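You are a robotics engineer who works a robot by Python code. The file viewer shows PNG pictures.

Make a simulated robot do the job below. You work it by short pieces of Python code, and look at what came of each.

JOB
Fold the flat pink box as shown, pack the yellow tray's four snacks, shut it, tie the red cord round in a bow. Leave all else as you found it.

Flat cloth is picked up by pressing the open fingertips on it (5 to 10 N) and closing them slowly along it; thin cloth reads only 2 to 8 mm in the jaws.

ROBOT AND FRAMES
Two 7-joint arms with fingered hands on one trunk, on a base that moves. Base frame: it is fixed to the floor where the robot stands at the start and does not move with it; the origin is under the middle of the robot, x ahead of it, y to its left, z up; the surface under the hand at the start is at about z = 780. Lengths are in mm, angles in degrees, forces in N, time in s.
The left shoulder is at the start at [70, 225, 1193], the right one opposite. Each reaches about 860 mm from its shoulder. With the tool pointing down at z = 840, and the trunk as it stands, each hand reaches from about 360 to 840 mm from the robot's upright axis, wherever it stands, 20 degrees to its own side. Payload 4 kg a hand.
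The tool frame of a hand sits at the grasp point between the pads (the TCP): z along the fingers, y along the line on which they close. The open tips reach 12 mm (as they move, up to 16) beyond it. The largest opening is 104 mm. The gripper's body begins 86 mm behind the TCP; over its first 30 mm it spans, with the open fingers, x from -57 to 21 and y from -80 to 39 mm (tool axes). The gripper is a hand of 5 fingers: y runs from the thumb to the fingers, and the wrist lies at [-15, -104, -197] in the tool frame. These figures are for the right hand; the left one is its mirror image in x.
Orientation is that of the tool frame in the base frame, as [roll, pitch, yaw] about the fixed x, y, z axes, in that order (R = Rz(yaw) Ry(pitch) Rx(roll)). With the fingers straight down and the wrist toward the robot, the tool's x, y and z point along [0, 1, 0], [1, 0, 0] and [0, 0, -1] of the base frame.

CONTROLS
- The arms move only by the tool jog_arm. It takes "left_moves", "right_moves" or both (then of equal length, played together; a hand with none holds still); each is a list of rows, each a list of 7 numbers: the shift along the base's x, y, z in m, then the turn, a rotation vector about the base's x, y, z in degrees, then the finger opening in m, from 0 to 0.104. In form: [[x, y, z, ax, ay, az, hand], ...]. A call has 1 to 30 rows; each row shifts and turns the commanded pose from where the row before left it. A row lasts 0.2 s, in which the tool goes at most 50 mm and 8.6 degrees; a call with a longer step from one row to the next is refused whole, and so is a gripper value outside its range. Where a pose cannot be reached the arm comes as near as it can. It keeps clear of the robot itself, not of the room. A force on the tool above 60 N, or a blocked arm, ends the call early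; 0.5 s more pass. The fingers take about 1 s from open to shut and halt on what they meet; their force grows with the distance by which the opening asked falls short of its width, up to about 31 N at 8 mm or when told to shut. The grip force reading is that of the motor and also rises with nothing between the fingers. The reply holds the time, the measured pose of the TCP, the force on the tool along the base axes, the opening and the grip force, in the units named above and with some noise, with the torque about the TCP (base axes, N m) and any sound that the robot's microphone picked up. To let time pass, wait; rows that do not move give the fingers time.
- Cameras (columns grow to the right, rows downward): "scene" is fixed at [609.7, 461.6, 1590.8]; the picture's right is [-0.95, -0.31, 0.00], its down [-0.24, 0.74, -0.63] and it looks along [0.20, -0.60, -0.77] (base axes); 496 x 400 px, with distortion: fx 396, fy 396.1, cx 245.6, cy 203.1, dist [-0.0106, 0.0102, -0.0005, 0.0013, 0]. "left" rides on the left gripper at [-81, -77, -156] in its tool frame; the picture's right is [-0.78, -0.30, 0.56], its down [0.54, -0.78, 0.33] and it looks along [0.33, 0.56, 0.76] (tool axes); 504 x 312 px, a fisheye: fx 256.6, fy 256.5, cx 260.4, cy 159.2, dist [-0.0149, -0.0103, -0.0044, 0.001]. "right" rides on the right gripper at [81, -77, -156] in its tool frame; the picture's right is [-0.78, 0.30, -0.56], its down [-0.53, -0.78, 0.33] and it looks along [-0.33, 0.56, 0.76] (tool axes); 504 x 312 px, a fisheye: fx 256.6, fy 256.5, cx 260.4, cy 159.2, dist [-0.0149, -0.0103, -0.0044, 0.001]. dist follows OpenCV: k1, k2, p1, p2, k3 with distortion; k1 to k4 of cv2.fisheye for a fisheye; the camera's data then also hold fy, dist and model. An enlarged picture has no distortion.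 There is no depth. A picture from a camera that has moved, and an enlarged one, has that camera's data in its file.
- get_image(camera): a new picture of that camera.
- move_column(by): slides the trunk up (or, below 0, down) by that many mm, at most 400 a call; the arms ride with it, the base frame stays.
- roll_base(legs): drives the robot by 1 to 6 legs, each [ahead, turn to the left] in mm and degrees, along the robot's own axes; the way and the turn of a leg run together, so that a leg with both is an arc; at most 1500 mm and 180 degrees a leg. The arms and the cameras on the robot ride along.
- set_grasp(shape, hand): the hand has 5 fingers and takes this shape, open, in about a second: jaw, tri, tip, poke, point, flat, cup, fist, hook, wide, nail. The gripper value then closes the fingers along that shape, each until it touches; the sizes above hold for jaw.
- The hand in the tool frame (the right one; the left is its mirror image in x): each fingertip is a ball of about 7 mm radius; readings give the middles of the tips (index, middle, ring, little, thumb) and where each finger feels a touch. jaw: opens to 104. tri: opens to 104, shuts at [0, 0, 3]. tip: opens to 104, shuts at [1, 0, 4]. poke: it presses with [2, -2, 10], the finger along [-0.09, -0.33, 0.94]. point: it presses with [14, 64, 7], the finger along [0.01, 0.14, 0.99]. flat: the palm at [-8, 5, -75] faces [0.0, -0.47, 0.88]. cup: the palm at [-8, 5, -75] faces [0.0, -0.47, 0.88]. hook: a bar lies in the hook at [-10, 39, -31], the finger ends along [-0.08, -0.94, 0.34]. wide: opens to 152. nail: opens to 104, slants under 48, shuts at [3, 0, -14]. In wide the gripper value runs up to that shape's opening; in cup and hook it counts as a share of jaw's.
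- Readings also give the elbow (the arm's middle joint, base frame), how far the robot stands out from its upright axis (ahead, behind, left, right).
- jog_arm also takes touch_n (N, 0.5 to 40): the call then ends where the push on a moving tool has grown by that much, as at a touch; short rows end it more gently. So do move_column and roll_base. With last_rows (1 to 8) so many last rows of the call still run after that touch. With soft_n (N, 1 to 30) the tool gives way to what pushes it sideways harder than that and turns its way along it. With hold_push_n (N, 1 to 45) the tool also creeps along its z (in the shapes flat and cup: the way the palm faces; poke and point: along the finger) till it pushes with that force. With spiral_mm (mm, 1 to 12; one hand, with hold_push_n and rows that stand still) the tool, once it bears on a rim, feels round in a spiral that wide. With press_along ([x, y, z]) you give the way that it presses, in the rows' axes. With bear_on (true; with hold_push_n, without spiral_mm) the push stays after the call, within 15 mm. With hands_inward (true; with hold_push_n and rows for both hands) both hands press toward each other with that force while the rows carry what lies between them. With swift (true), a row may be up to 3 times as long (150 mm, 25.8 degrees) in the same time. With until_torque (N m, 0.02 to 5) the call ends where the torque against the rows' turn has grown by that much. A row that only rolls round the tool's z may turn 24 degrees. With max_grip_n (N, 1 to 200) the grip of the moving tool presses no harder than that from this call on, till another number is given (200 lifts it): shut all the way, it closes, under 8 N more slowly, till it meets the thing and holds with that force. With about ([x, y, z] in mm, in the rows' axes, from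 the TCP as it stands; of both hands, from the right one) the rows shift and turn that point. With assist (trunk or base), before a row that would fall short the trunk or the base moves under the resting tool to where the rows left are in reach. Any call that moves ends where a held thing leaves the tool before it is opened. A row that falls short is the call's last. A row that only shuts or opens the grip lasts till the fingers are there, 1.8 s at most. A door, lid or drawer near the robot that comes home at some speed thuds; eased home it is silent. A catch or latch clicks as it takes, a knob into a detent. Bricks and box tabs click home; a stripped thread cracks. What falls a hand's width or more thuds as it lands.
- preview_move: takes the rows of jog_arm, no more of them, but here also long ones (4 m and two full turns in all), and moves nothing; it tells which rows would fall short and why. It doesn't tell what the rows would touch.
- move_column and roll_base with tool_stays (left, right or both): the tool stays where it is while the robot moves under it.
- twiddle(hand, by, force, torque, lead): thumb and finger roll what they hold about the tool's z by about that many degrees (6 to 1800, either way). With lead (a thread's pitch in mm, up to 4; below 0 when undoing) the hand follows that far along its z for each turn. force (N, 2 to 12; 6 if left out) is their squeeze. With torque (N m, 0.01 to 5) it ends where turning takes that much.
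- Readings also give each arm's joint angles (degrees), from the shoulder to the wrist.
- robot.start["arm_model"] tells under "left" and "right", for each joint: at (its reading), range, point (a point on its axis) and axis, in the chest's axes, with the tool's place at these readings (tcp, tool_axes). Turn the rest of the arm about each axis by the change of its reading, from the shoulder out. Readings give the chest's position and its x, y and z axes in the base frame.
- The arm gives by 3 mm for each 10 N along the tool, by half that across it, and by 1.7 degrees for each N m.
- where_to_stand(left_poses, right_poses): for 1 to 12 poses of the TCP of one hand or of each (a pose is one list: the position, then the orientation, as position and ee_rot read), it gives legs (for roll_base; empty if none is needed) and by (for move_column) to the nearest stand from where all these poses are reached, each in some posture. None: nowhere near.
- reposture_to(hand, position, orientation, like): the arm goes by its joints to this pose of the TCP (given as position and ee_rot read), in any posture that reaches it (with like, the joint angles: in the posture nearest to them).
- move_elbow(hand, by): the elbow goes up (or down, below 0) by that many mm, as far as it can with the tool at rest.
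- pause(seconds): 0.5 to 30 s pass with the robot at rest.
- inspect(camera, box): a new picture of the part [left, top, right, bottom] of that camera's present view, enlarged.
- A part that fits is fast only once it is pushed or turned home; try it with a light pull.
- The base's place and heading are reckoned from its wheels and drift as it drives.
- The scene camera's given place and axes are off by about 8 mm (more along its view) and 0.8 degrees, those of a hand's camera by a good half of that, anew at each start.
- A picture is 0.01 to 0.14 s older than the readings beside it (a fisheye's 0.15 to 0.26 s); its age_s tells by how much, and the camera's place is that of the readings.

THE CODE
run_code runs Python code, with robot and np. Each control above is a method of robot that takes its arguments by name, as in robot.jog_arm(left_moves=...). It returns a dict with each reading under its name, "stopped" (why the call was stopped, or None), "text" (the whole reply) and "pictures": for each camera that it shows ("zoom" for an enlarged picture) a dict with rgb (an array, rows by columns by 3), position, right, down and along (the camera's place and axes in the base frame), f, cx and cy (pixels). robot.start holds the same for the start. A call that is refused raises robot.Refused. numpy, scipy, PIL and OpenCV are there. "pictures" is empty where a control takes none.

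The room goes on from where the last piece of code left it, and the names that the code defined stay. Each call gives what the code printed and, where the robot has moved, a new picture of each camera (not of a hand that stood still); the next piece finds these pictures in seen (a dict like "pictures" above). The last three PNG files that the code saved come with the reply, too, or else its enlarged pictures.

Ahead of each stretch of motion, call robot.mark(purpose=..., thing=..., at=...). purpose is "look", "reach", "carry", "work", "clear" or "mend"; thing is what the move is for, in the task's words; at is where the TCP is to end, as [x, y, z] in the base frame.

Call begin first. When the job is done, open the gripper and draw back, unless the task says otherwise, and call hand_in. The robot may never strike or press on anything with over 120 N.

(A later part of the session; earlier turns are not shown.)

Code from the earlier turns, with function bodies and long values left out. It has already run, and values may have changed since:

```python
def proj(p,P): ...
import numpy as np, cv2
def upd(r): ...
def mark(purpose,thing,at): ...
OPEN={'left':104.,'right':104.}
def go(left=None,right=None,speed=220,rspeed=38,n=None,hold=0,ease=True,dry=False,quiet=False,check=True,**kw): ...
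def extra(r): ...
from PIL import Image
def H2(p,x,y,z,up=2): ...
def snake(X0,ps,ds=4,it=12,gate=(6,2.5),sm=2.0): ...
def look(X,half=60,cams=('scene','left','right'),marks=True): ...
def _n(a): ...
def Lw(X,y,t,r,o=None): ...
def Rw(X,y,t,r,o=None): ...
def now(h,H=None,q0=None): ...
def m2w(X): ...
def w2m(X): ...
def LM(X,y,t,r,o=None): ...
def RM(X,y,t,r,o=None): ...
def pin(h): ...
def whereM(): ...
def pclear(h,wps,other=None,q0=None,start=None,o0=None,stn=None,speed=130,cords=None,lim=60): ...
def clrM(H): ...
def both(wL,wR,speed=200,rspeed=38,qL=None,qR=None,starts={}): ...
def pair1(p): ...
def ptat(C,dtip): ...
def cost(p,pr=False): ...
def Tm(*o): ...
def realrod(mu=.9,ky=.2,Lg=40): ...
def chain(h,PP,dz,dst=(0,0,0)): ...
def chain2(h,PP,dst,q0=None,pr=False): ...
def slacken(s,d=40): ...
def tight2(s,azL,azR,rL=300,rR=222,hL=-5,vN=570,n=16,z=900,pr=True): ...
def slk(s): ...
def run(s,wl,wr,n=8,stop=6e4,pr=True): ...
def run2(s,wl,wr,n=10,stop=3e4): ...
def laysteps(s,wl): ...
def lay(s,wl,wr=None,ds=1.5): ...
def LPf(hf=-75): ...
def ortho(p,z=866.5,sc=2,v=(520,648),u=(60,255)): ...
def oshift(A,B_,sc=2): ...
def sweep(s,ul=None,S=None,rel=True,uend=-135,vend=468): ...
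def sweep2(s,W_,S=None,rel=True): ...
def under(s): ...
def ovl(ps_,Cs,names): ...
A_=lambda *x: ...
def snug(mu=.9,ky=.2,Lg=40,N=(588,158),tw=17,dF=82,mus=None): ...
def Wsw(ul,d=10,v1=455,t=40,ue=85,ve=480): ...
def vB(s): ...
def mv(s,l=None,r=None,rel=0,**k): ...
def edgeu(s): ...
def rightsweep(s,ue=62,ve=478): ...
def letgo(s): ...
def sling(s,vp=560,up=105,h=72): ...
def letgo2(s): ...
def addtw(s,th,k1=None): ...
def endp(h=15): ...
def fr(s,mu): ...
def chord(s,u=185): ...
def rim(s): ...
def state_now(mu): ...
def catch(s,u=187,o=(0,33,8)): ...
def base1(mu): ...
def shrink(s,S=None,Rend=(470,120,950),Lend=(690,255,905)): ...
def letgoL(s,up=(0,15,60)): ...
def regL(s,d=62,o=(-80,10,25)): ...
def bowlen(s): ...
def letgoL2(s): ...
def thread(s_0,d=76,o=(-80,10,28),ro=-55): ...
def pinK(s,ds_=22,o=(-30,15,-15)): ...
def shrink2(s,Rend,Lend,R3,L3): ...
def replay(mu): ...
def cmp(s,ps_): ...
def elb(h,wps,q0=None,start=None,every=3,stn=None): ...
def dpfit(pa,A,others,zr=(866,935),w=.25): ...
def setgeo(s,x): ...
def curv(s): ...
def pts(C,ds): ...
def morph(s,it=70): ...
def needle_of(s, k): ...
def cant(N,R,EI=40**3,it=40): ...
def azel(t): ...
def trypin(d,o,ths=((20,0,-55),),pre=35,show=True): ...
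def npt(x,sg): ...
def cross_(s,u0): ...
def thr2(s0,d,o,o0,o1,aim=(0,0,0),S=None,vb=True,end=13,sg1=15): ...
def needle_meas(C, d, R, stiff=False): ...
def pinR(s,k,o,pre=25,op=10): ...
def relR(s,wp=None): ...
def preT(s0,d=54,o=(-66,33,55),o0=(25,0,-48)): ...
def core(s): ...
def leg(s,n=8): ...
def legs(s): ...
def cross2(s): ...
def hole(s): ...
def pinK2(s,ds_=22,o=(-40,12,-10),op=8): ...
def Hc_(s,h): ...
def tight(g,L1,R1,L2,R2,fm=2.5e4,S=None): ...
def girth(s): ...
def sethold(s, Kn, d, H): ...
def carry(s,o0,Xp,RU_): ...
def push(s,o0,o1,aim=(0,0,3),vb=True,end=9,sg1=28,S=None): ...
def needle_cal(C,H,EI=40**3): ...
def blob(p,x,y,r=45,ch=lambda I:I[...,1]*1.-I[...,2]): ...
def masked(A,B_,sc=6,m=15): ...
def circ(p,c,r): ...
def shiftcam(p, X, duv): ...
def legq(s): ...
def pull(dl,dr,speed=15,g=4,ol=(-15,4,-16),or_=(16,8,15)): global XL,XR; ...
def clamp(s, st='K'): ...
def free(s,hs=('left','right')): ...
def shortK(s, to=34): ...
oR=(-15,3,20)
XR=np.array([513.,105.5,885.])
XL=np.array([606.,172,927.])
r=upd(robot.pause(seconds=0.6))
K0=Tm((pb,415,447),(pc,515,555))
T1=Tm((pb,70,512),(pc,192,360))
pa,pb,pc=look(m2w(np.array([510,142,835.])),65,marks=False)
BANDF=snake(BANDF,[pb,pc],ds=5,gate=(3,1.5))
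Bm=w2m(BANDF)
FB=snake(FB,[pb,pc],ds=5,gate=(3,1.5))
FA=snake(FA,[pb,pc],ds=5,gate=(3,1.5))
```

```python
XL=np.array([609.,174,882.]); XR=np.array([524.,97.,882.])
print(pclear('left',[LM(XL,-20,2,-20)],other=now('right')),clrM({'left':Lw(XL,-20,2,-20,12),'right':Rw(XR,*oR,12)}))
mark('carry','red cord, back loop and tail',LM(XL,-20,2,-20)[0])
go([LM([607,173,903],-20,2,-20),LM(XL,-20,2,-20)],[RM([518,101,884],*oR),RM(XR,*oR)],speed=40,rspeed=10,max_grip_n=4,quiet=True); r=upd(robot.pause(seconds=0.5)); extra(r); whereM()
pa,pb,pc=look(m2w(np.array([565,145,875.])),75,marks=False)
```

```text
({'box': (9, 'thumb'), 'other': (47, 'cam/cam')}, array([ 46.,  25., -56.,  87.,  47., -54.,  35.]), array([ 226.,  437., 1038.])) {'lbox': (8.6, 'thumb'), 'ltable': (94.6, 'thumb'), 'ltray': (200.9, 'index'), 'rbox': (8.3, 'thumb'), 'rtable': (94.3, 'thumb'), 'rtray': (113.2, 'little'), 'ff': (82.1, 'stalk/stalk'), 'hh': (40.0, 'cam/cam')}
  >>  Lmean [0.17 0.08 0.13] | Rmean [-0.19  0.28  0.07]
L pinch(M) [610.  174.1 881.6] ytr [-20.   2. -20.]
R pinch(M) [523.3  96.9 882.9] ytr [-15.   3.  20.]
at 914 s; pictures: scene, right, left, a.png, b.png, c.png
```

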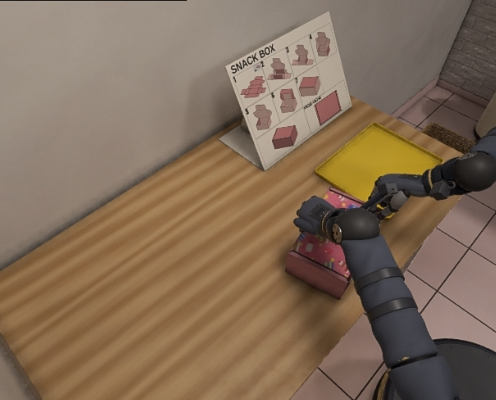

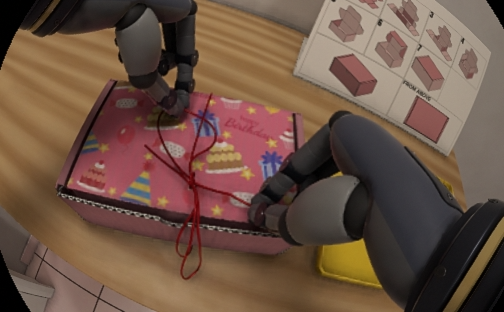

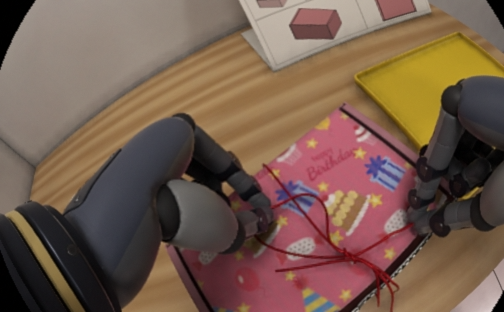

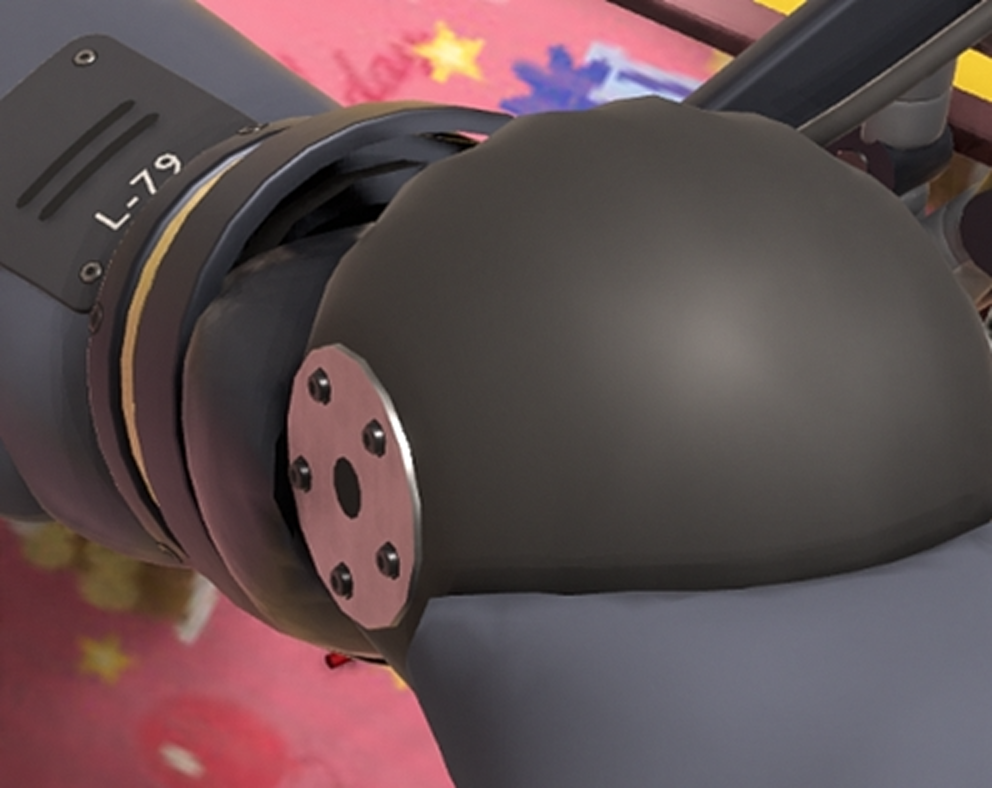

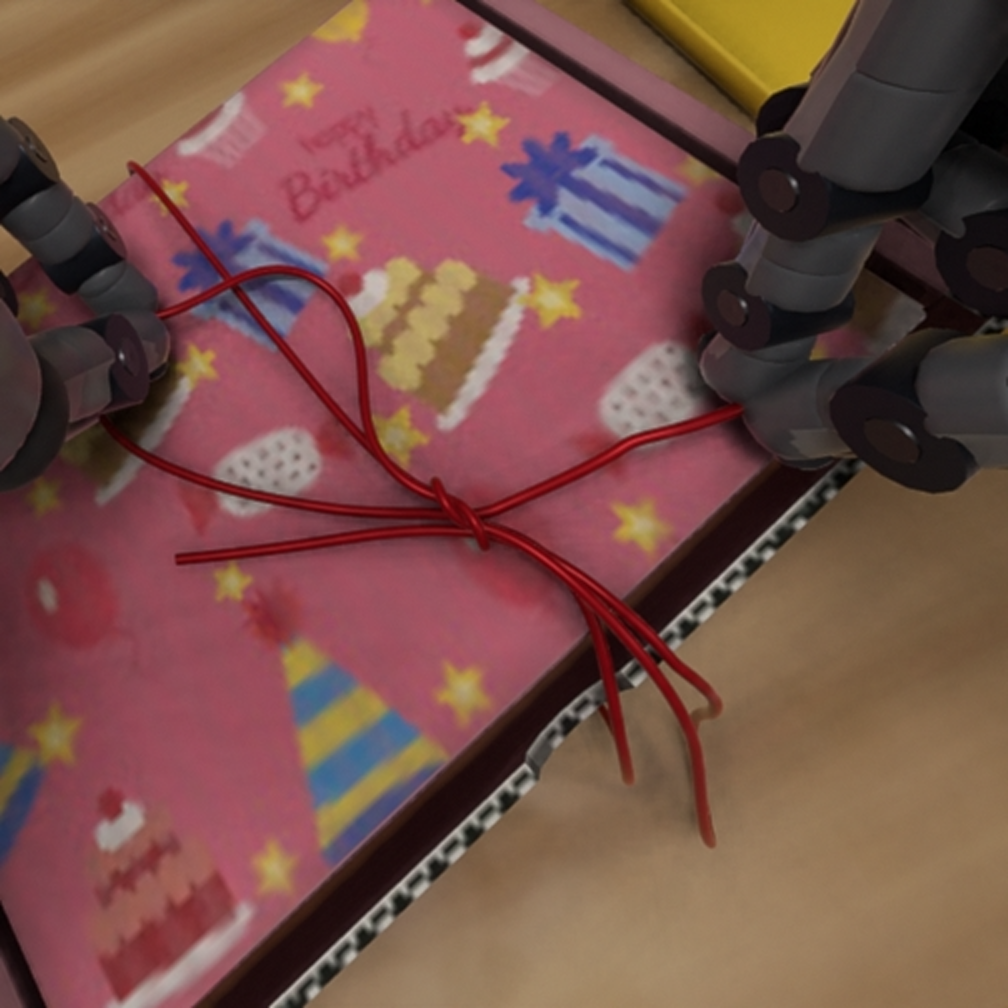

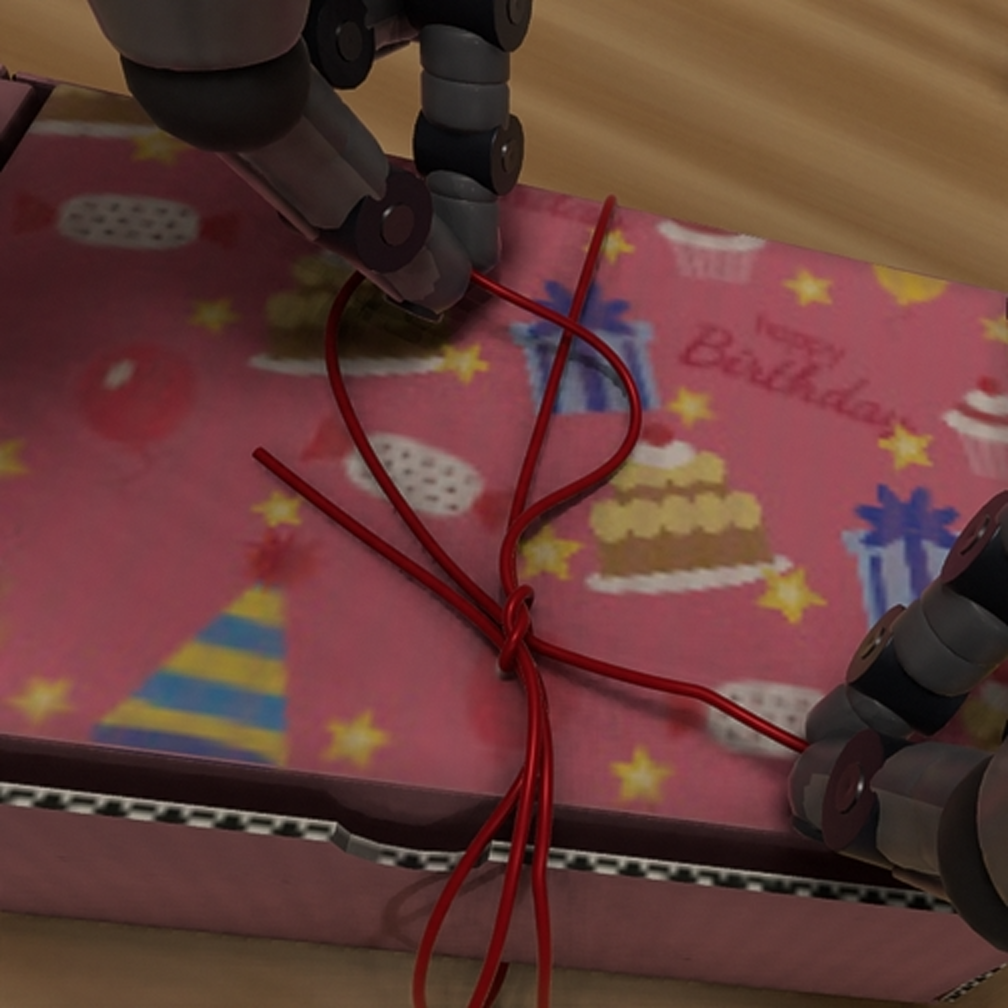

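```python
oL=(-20,2,-20)
zL=Lw(XL,*oL)[1][:,2]; zR=Rw(XR,*oR)[1][:,2]
for endL,oe in [([600,270,1020],(-20,8,-15)),([570,250,1030],(-15,8,-15)),([620,300,1010],(-25,10,-15)),([560,230,1040],(-15,5,-15))]:
    wl=[LM(XL-zL*25,*oL,18),LM(XL-zL*70,*oL,40),LM(endL,*oe,70)]
    print(endL,pclear('left',wl,o0=14,lim=130))
for endR,oe in [([480,10,1010],(-5,8,15)),([500,0,1020],(-5,8,15))]:
    wr=[RM(XR-zR*25,*oR,18),RM(XR-zR*70,*oR,40),RM(endR,*oe,70)]
    print(endR,pclear('right',wr,o0=14,lim=130))
```

```text
[600, 270, 1020] ({'door': (51, 'upper'), 'table': (118, 'thumb'), 'box': (32, 'thumb')}, array([ 52.,  41., -48., 106.,  54., -65.,  36.]), array([ 189.,  511., 1095.]))
[570, 250, 1030] ({'door': (53, 'upper'), 'table': (119, 'thumb'), 'box': (33, 'thumb'), 'joint': (116, 'q4/4')}, array([ 51.,  40., -48., 115.,  46., -71.,  48.]), array([ 190.,  507., 1089.]))
[620, 300, 1010] ({'door': (40, 'upper'), 'table': (117, 'thumb'), 'box': (31, 'thumb')}, array([ 51.,  44., -46., 100.,  63., -58.,  22.]), array([ 177.,  519., 1098.]))
[560, 230, 1040] ({'door': (73, 'upper'), 'table': (116, 'thumb'), 'box': (30, 'thumb'), 'joint': (117, 'q4/4')}, array([ 54.,  37., -49., 115.,  48., -77.,  50.]), array([ 211.,  496., 1094.]))
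[480, 10, 1010] ({'table': (117, 'thumb'), 'box': (31, 'thumb'), 'joint': (21, 'q4/4')}, array([ 53.,  55., -64., 139.,  29., -83.,  87.]), array([ 392., -385., 1128.]))
[500, 0, 1020] ({'table': (118, 'thumb'), 'box': (33, 'thumb'), 'joint': (34, 'q4/4')}, array([ 54.,  56., -62., 136.,  33., -80.,  84.]), array([ 393., -389., 1137.]))
at 914 s; pictures: none, as the robot has not moved
```

```python
endL,oeL=[590,225,1030],(-20,5,-18); endR,oeR=[545,15,1010],(-8,8,18)
wl=[LM(XL-zL*25,*oL,18),LM(XL-zL*70,*oL,36),LM(endL,*oeL,70)]
wr=[RM(XR-zR*25,*oR,18),RM(XR-zR*70,*oR,36),RM(endR,*oeR,70)]
print(pclear('left',wl,o0=14,lim=130)); print(pclear('right',wr,o0=14,lim=130)); print(both(wl,wr))
```

```text
({'door': (82, 'upper'), 'table': (116, 'thumb'), 'box': (30, 'thumb')}, array([ 54.,  36., -49., 105.,  54., -69.,  40.]), array([ 218.,  490., 1093.]))
({'table': (116, 'thumb'), 'box': (31, 'thumb'), 'joint': (69, 'q4/4')}, array([ 55.,  50., -62., 127.,  31., -77.,  85.]), array([ 408., -362., 1122.]))
((47, 'cam', 'cam'), 'at 0/10')
at 914 s; pictures: none, as the robot has not moved
```

```python
mark('clear','red cord, bow',wl[-1][0])
rows=[[0,0,0,0,0,0,o/1000] for o in (3,6,9,12,14)]
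r=upd(robot.jog_arm(left_moves=rows,right_moves=rows,max_grip_n=4)); extra(r); OPEN['left']=OPEN['right']=14
go(wl,wr,speed=110,rspeed=25)
r=upd(robot.pause(seconds=1.0)); whereM()
pa,pb,pc=look(m2w(np.array([555,150,860.])),105,marks=False)
```

```text
>>  Lmean [-0.08 -0.    0.02] | Rmean [-0.06  0.09  0.06]
L [ 570.   240.3 1033. ] ytr [ -5.4   5.1 -18.3] F [0.7 0.9 0.4] w 67.8 g 0.1 el [ 221  494 1093] q [ 54  36 -49 105  54 -69  40]
R [ 577.6   22.1 1014.4] ytr [ 6.6  8.1 18.1] F [ 0.4 -0.  -0.6] w 68.5 g 0.0 el [ 408 -365 1126] q [ 55  51 -62 127  30 -77  86]
L pinch(M) [ 590.   223.7 1029.7] ytr [-20.   5. -18.]
R pinch(M) [ 543.1   14.2 1011.1] ytr [-8.  8. 18.]
at 920 s; pictures: scene, right, left, a.png, b.png, c.png
```

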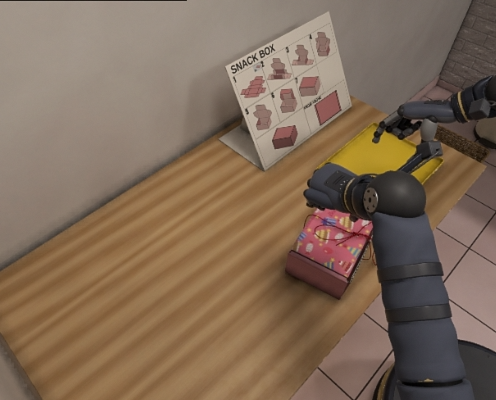

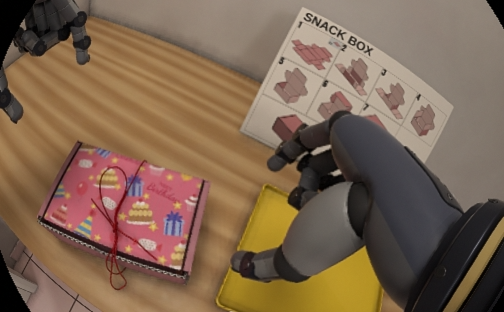

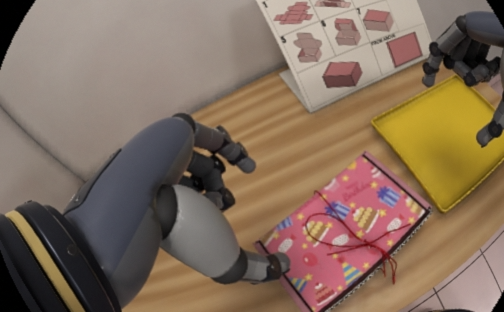

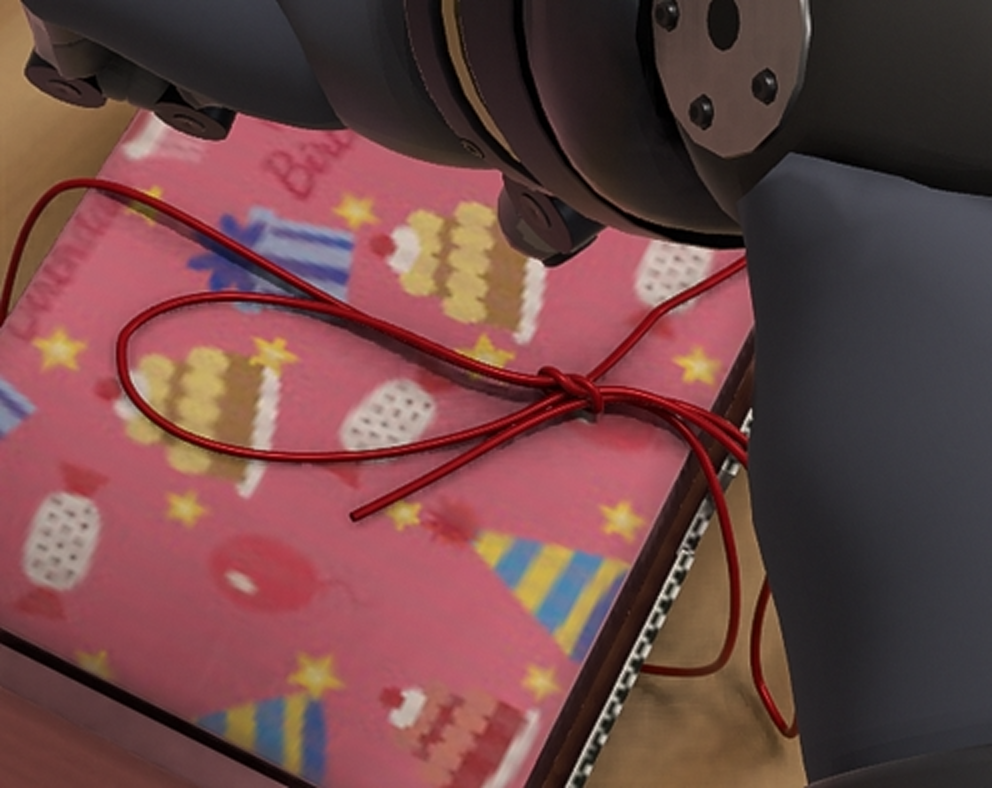

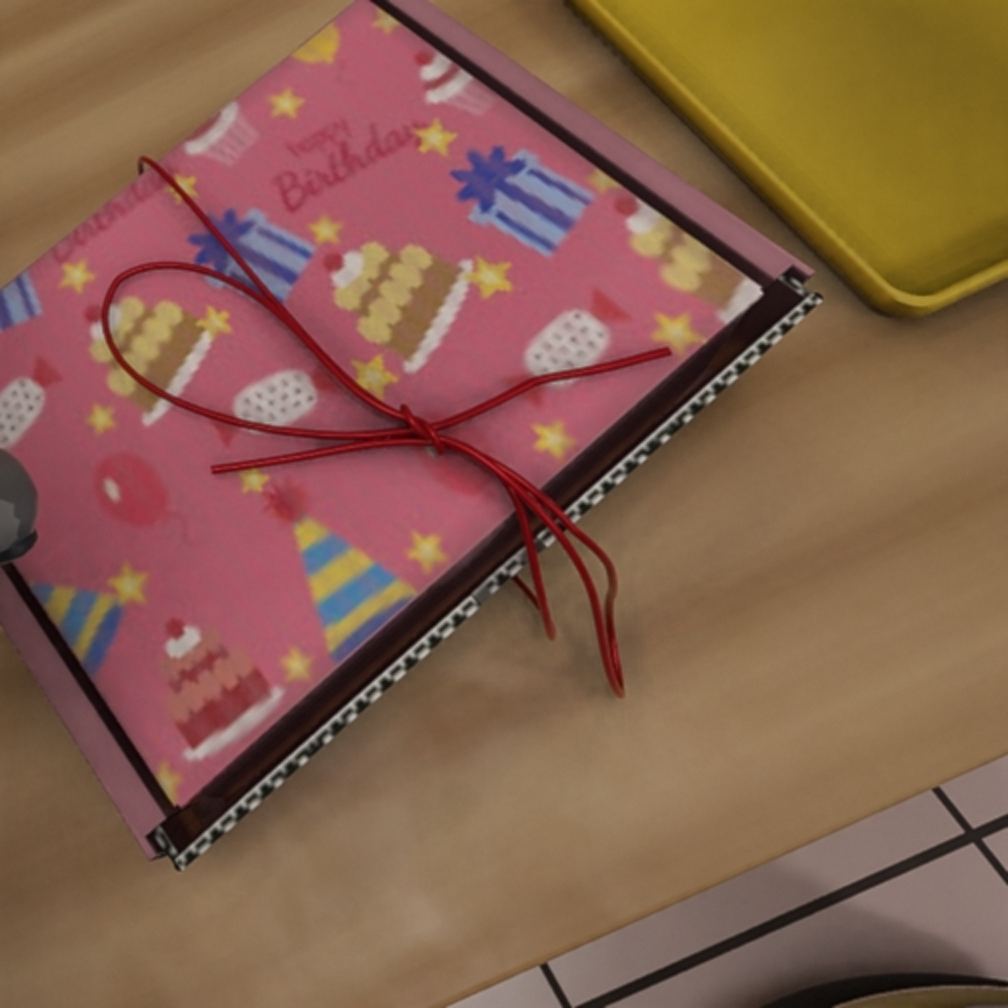

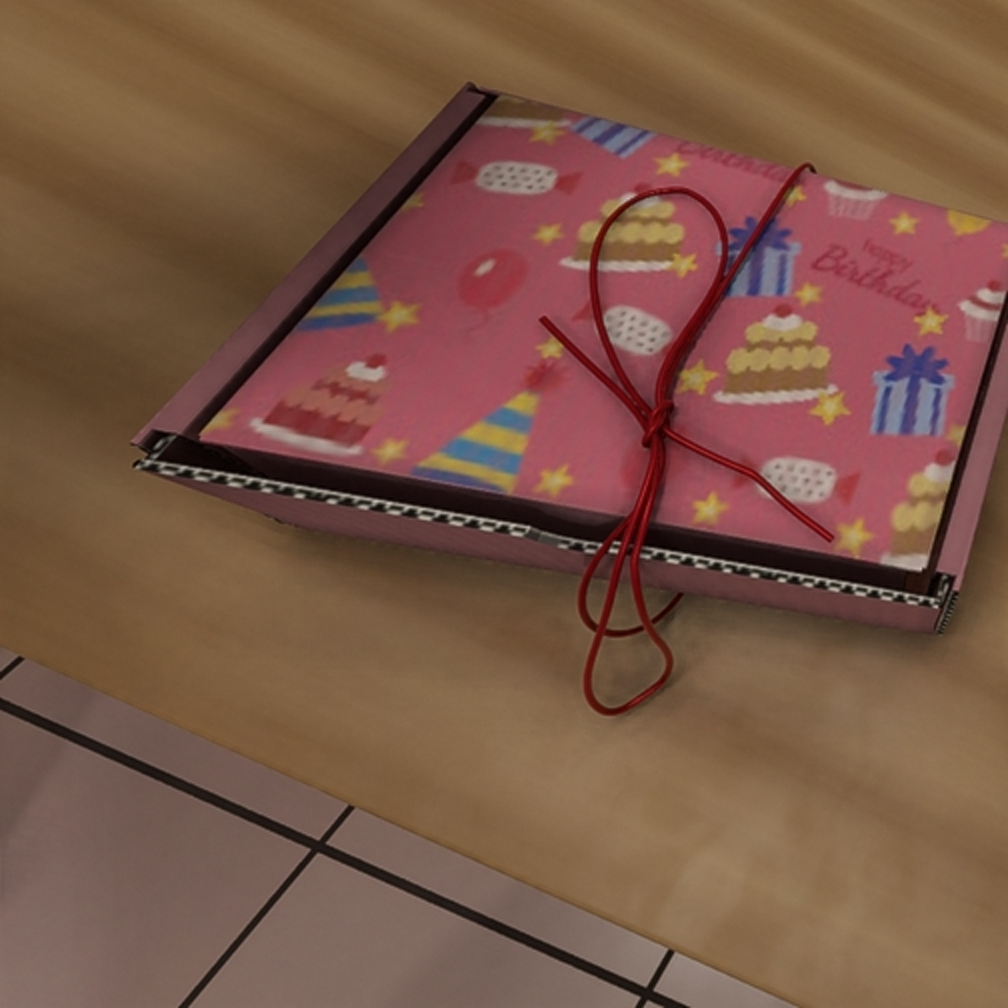

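```python
K0=Tm((pb,424,430),(pc,657,422)); T1=Tm((pb,212,469),(pc,542,319)); T2_=Tm((pb,669,352),(pc,833,539))
print('tails',_n(T1-K0).round(1),_n(T2_-K0).round(1))
old=(pa,pb,pc)
r=upd(robot.pause(seconds=10))
pa,pb,pc=look(m2w(np.array([555,150,860.])),105,marks=False)
for o,n in zip(old,(pa,pb,pc)):
    def redm(p):
        I=p['rgb'].astype(float); return (I[...,0]>2.6*I[...,1])&(I[...,0]>2.2*I[...,2])&(I[...,0]>70)
    a,b=redm(o),redm(n); print(o['cam'],a.sum(),b.sum(),(a&b).sum())
pa,pb,pc=look(K0,30,marks=False)
```

```text
[543. 149. 873.] [0.8 0.8]
[570. 197. 866.] [0.4 0.4]
[521.  89. 867.] [0.7 0.7]
tails 55.0 64.6
scene 7433 7440 7284
left 5295 5142 5024
right 4651 4710 4436
at 930 s; pictures: scene, a.png, b.png, c.png
```

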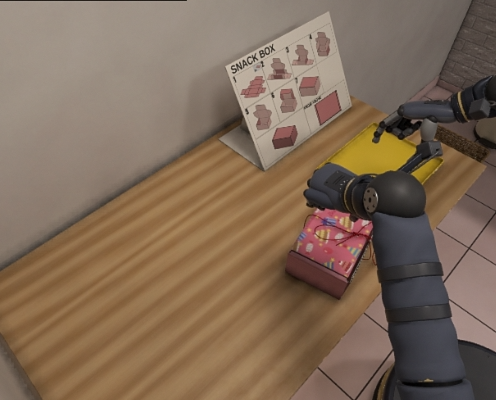

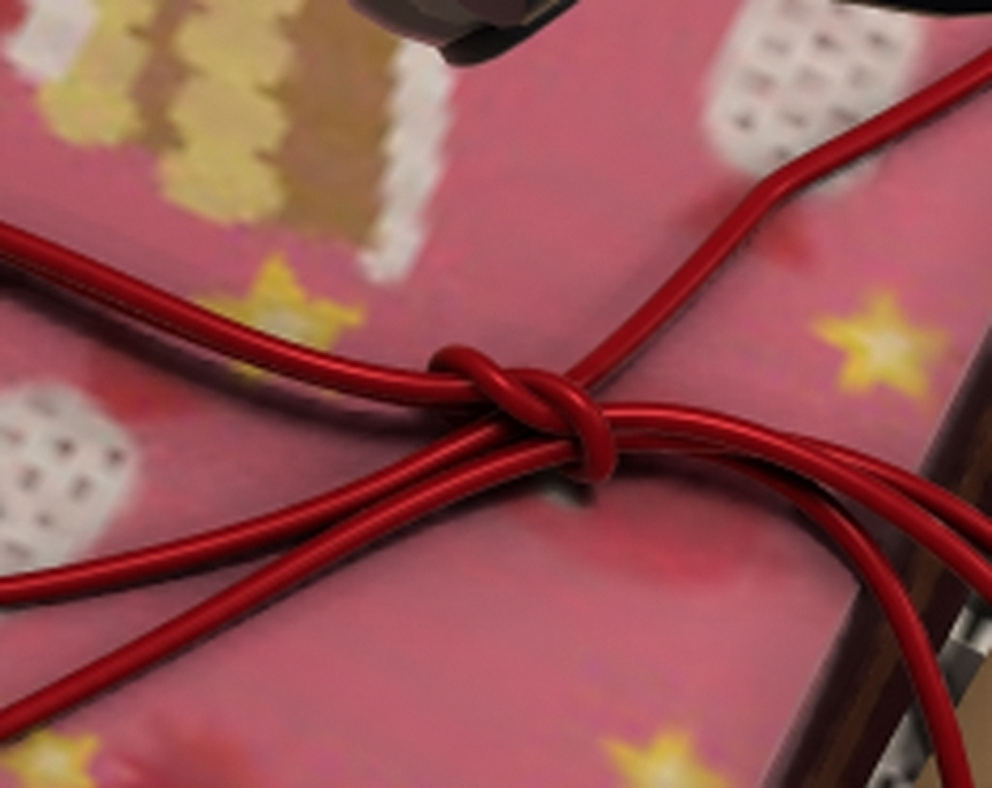

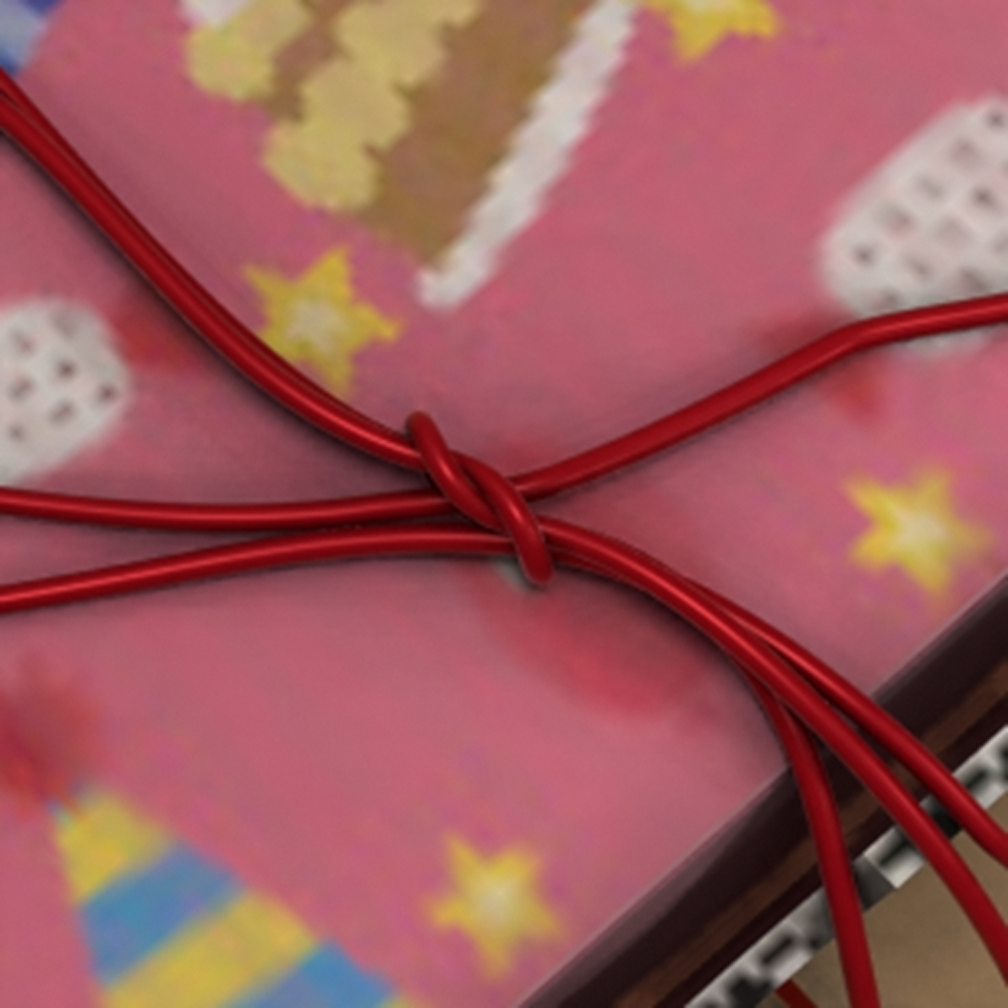

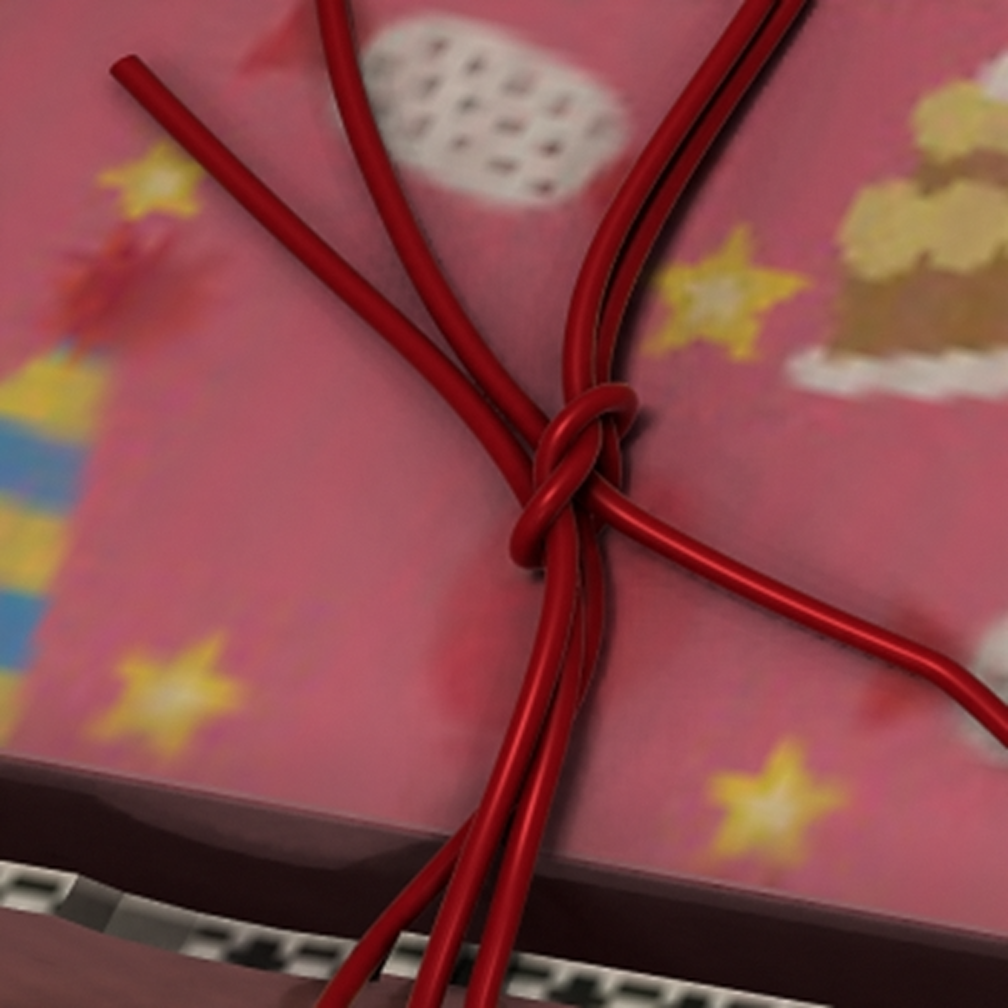

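```python
pa,pb,pc=look(m2w(np.array([640,150,850.])),70,marks=False)
for X in ([651,145,868.3],[651,157,780],[651,145,780],[665,145,830],[510.5,145,866]):
    print(X,[((proj(p,m2w(np.array([X],float)))+.5)*2).round().tolist() for p in (pa,pb,pc)])
print(w2m(pa['position']),w2m(pb['position']),w2m(pc['position']))
```

```text
[651, 145, 868.3] [[[472.0, 269.0]], [[429.0, 356.0]], [[625.0, 389.0]]]
[651, 157, 780] [[[358.0, 682.0]], [[447.0, 630.0]], [[574.0, 636.0]]]
[651, 145, 780] [[[393.0, 625.0]], [[499.0, 586.0]], [[638.0, 651.0]]]
[665, 145, 830] [[[349.0, 390.0]], [[404.0, 407.0]], [[661.0, 452.0]]]
[510.5, 145, 866] [[[1423.0, 710.0]], [[1280.0, 1187.0]], [[168.0, 1294.0]]]
[ 498.49109558  705.21909462 1594.10321004] [ 495.42207897  222.47450395 1198.31758515] [ 451.83367897   61.29957056 1170.9416649 ]
at 930 s; pictures: a.png, b.png, c.png
```

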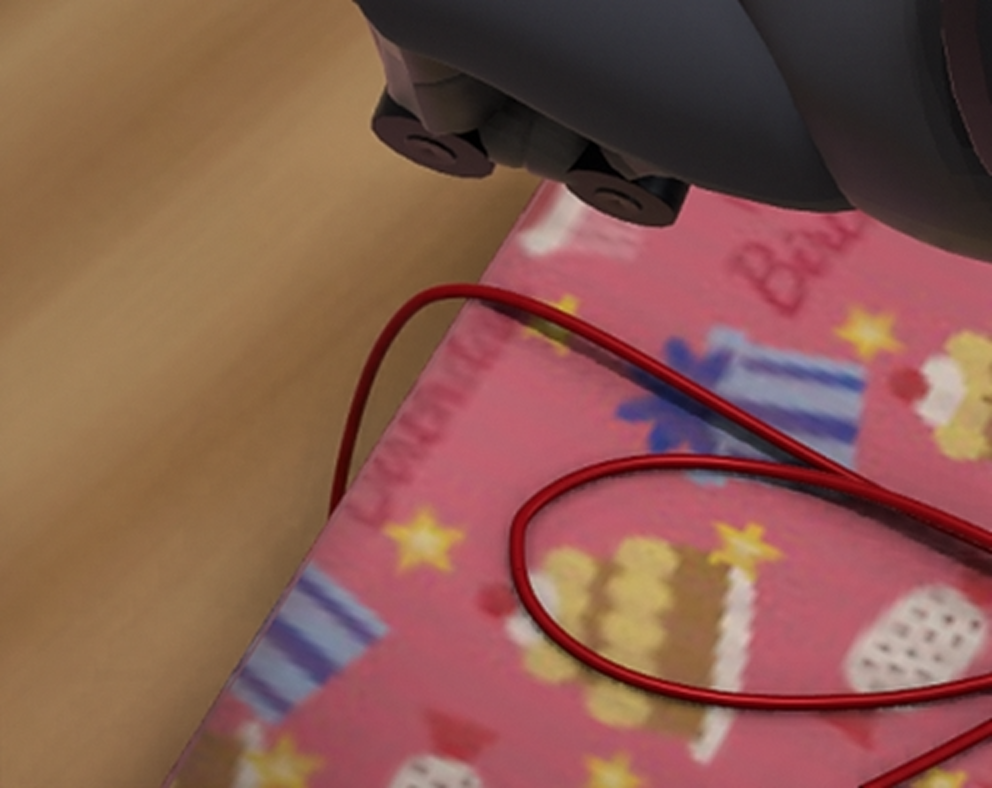

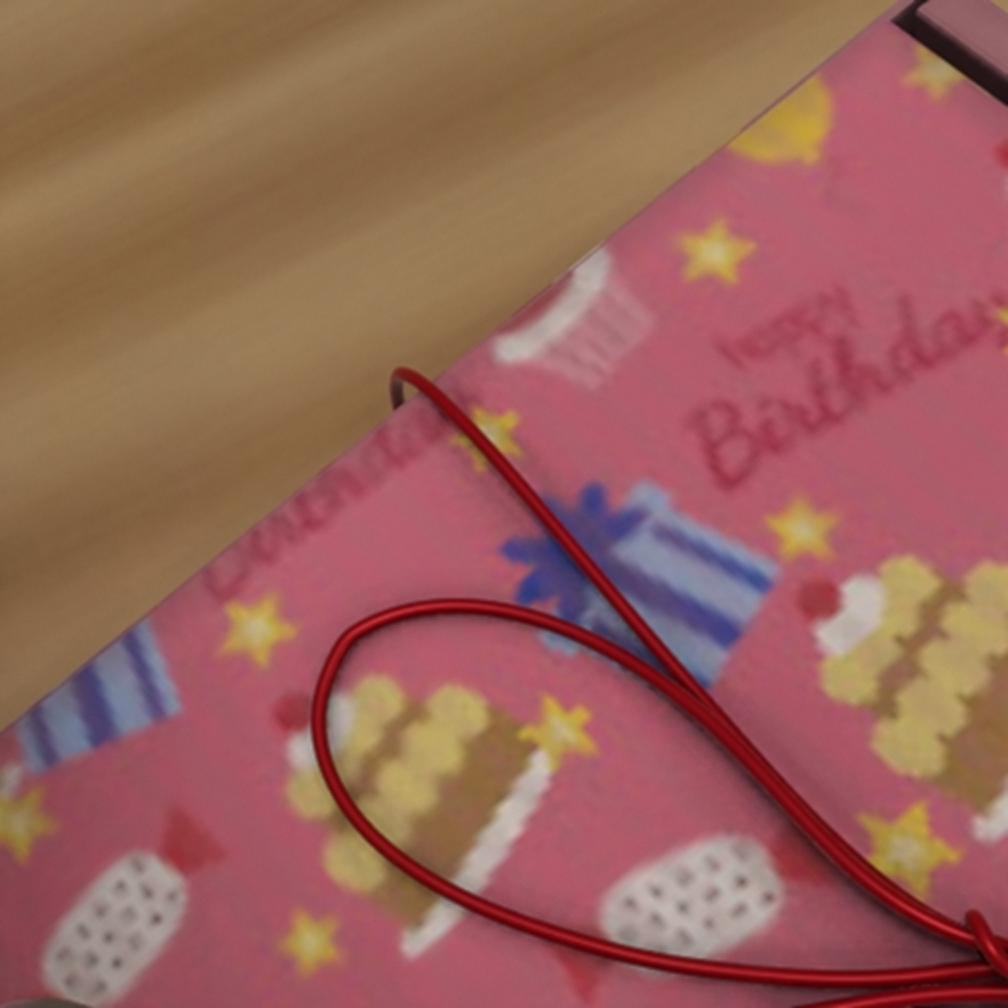

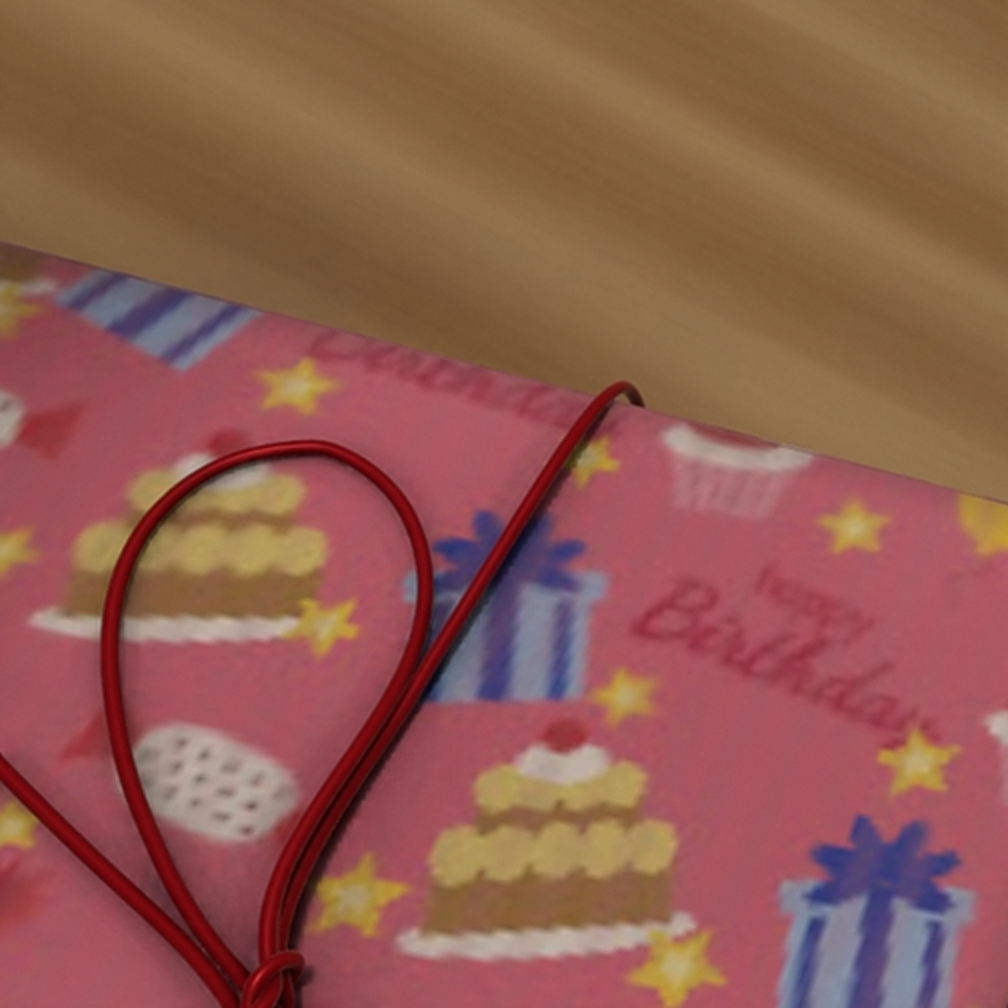

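```python
s0=robot.start['pictures']['scene']['rgb']; s1=robot.get_image(camera='scene')['pictures']['scene']['rgb']
up=lambda I: cv2.resize(I,None,fx=2,fy=2,interpolation=cv2.INTER_CUBIC)
Image.fromarray(up(s0)).save('a.png'); Image.fromarray(up(s1)).save('b.png')
Image.fromarray(up(((s0.astype(float)+s1)/2).astype(np.uint8))).save('c.png')
```

```text
at 930 s; pictures: a.png, b.png, c.png
```

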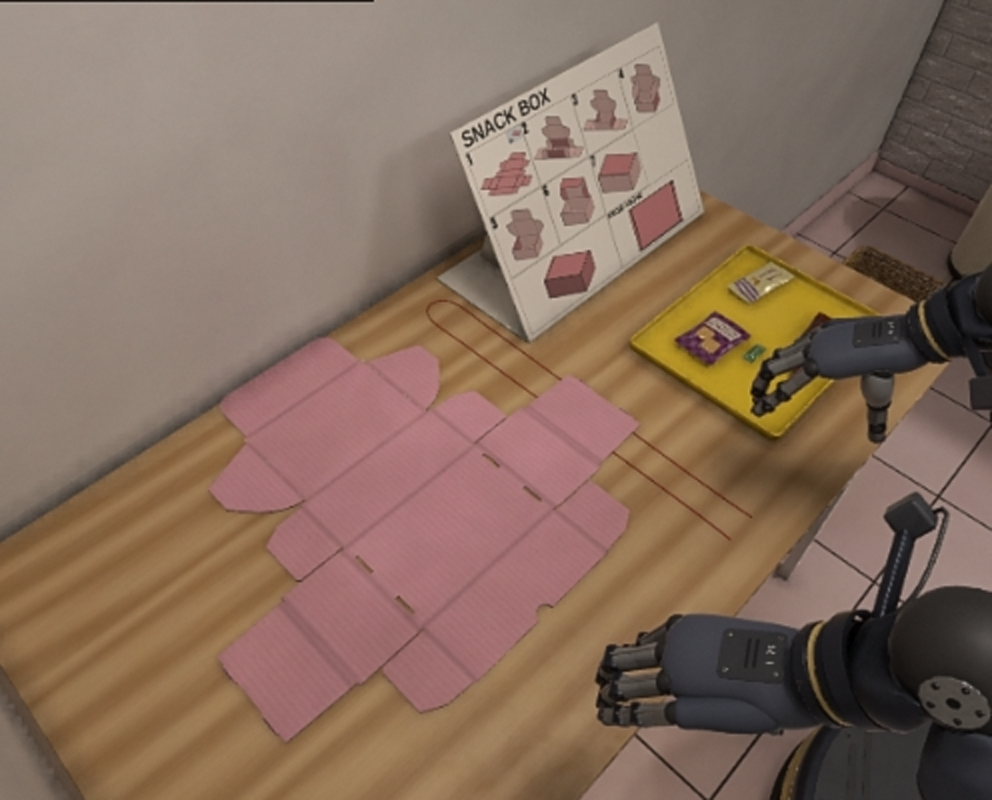

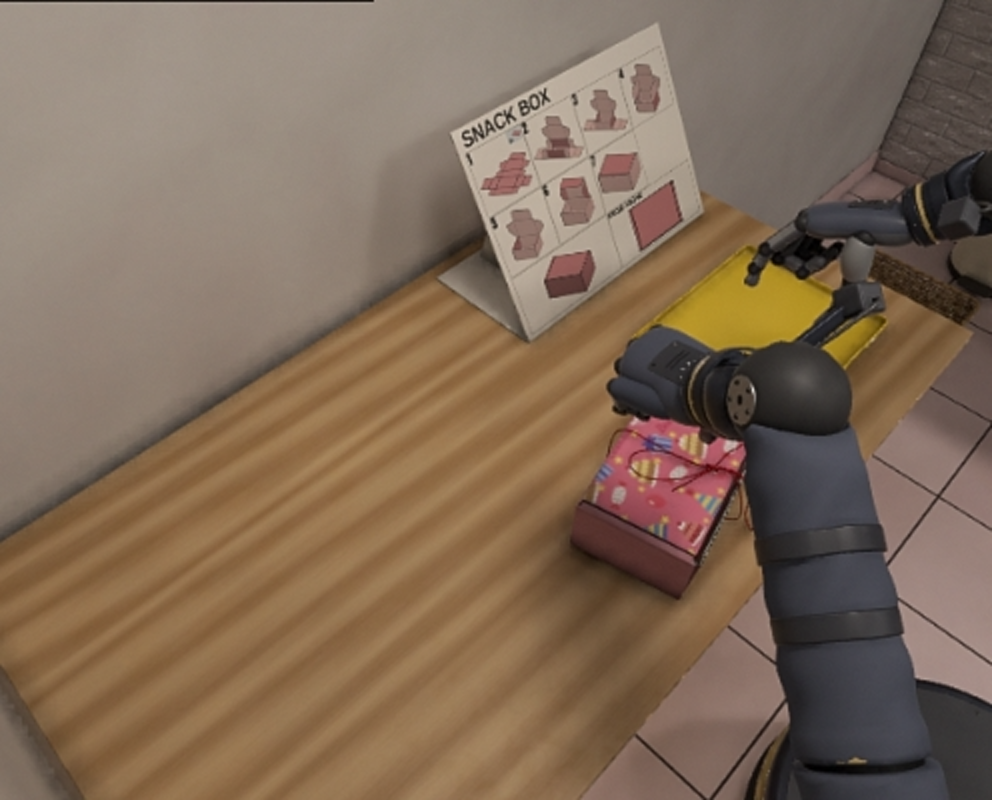

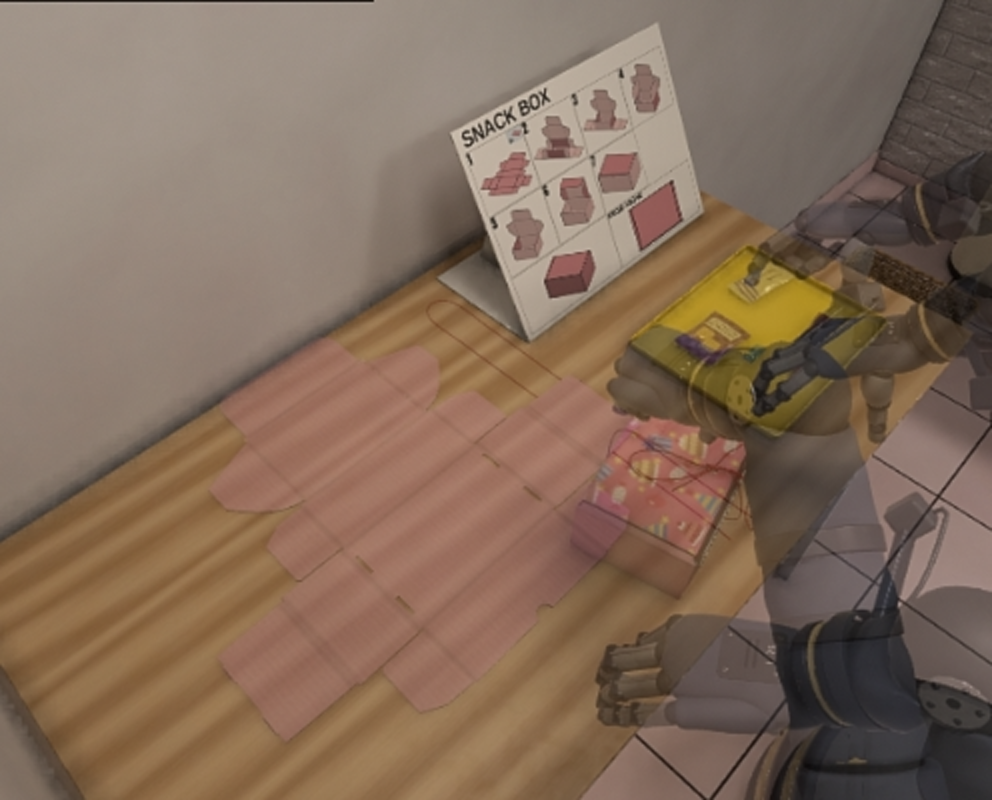

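Request:
hand_in()

```text
Handed in.
```

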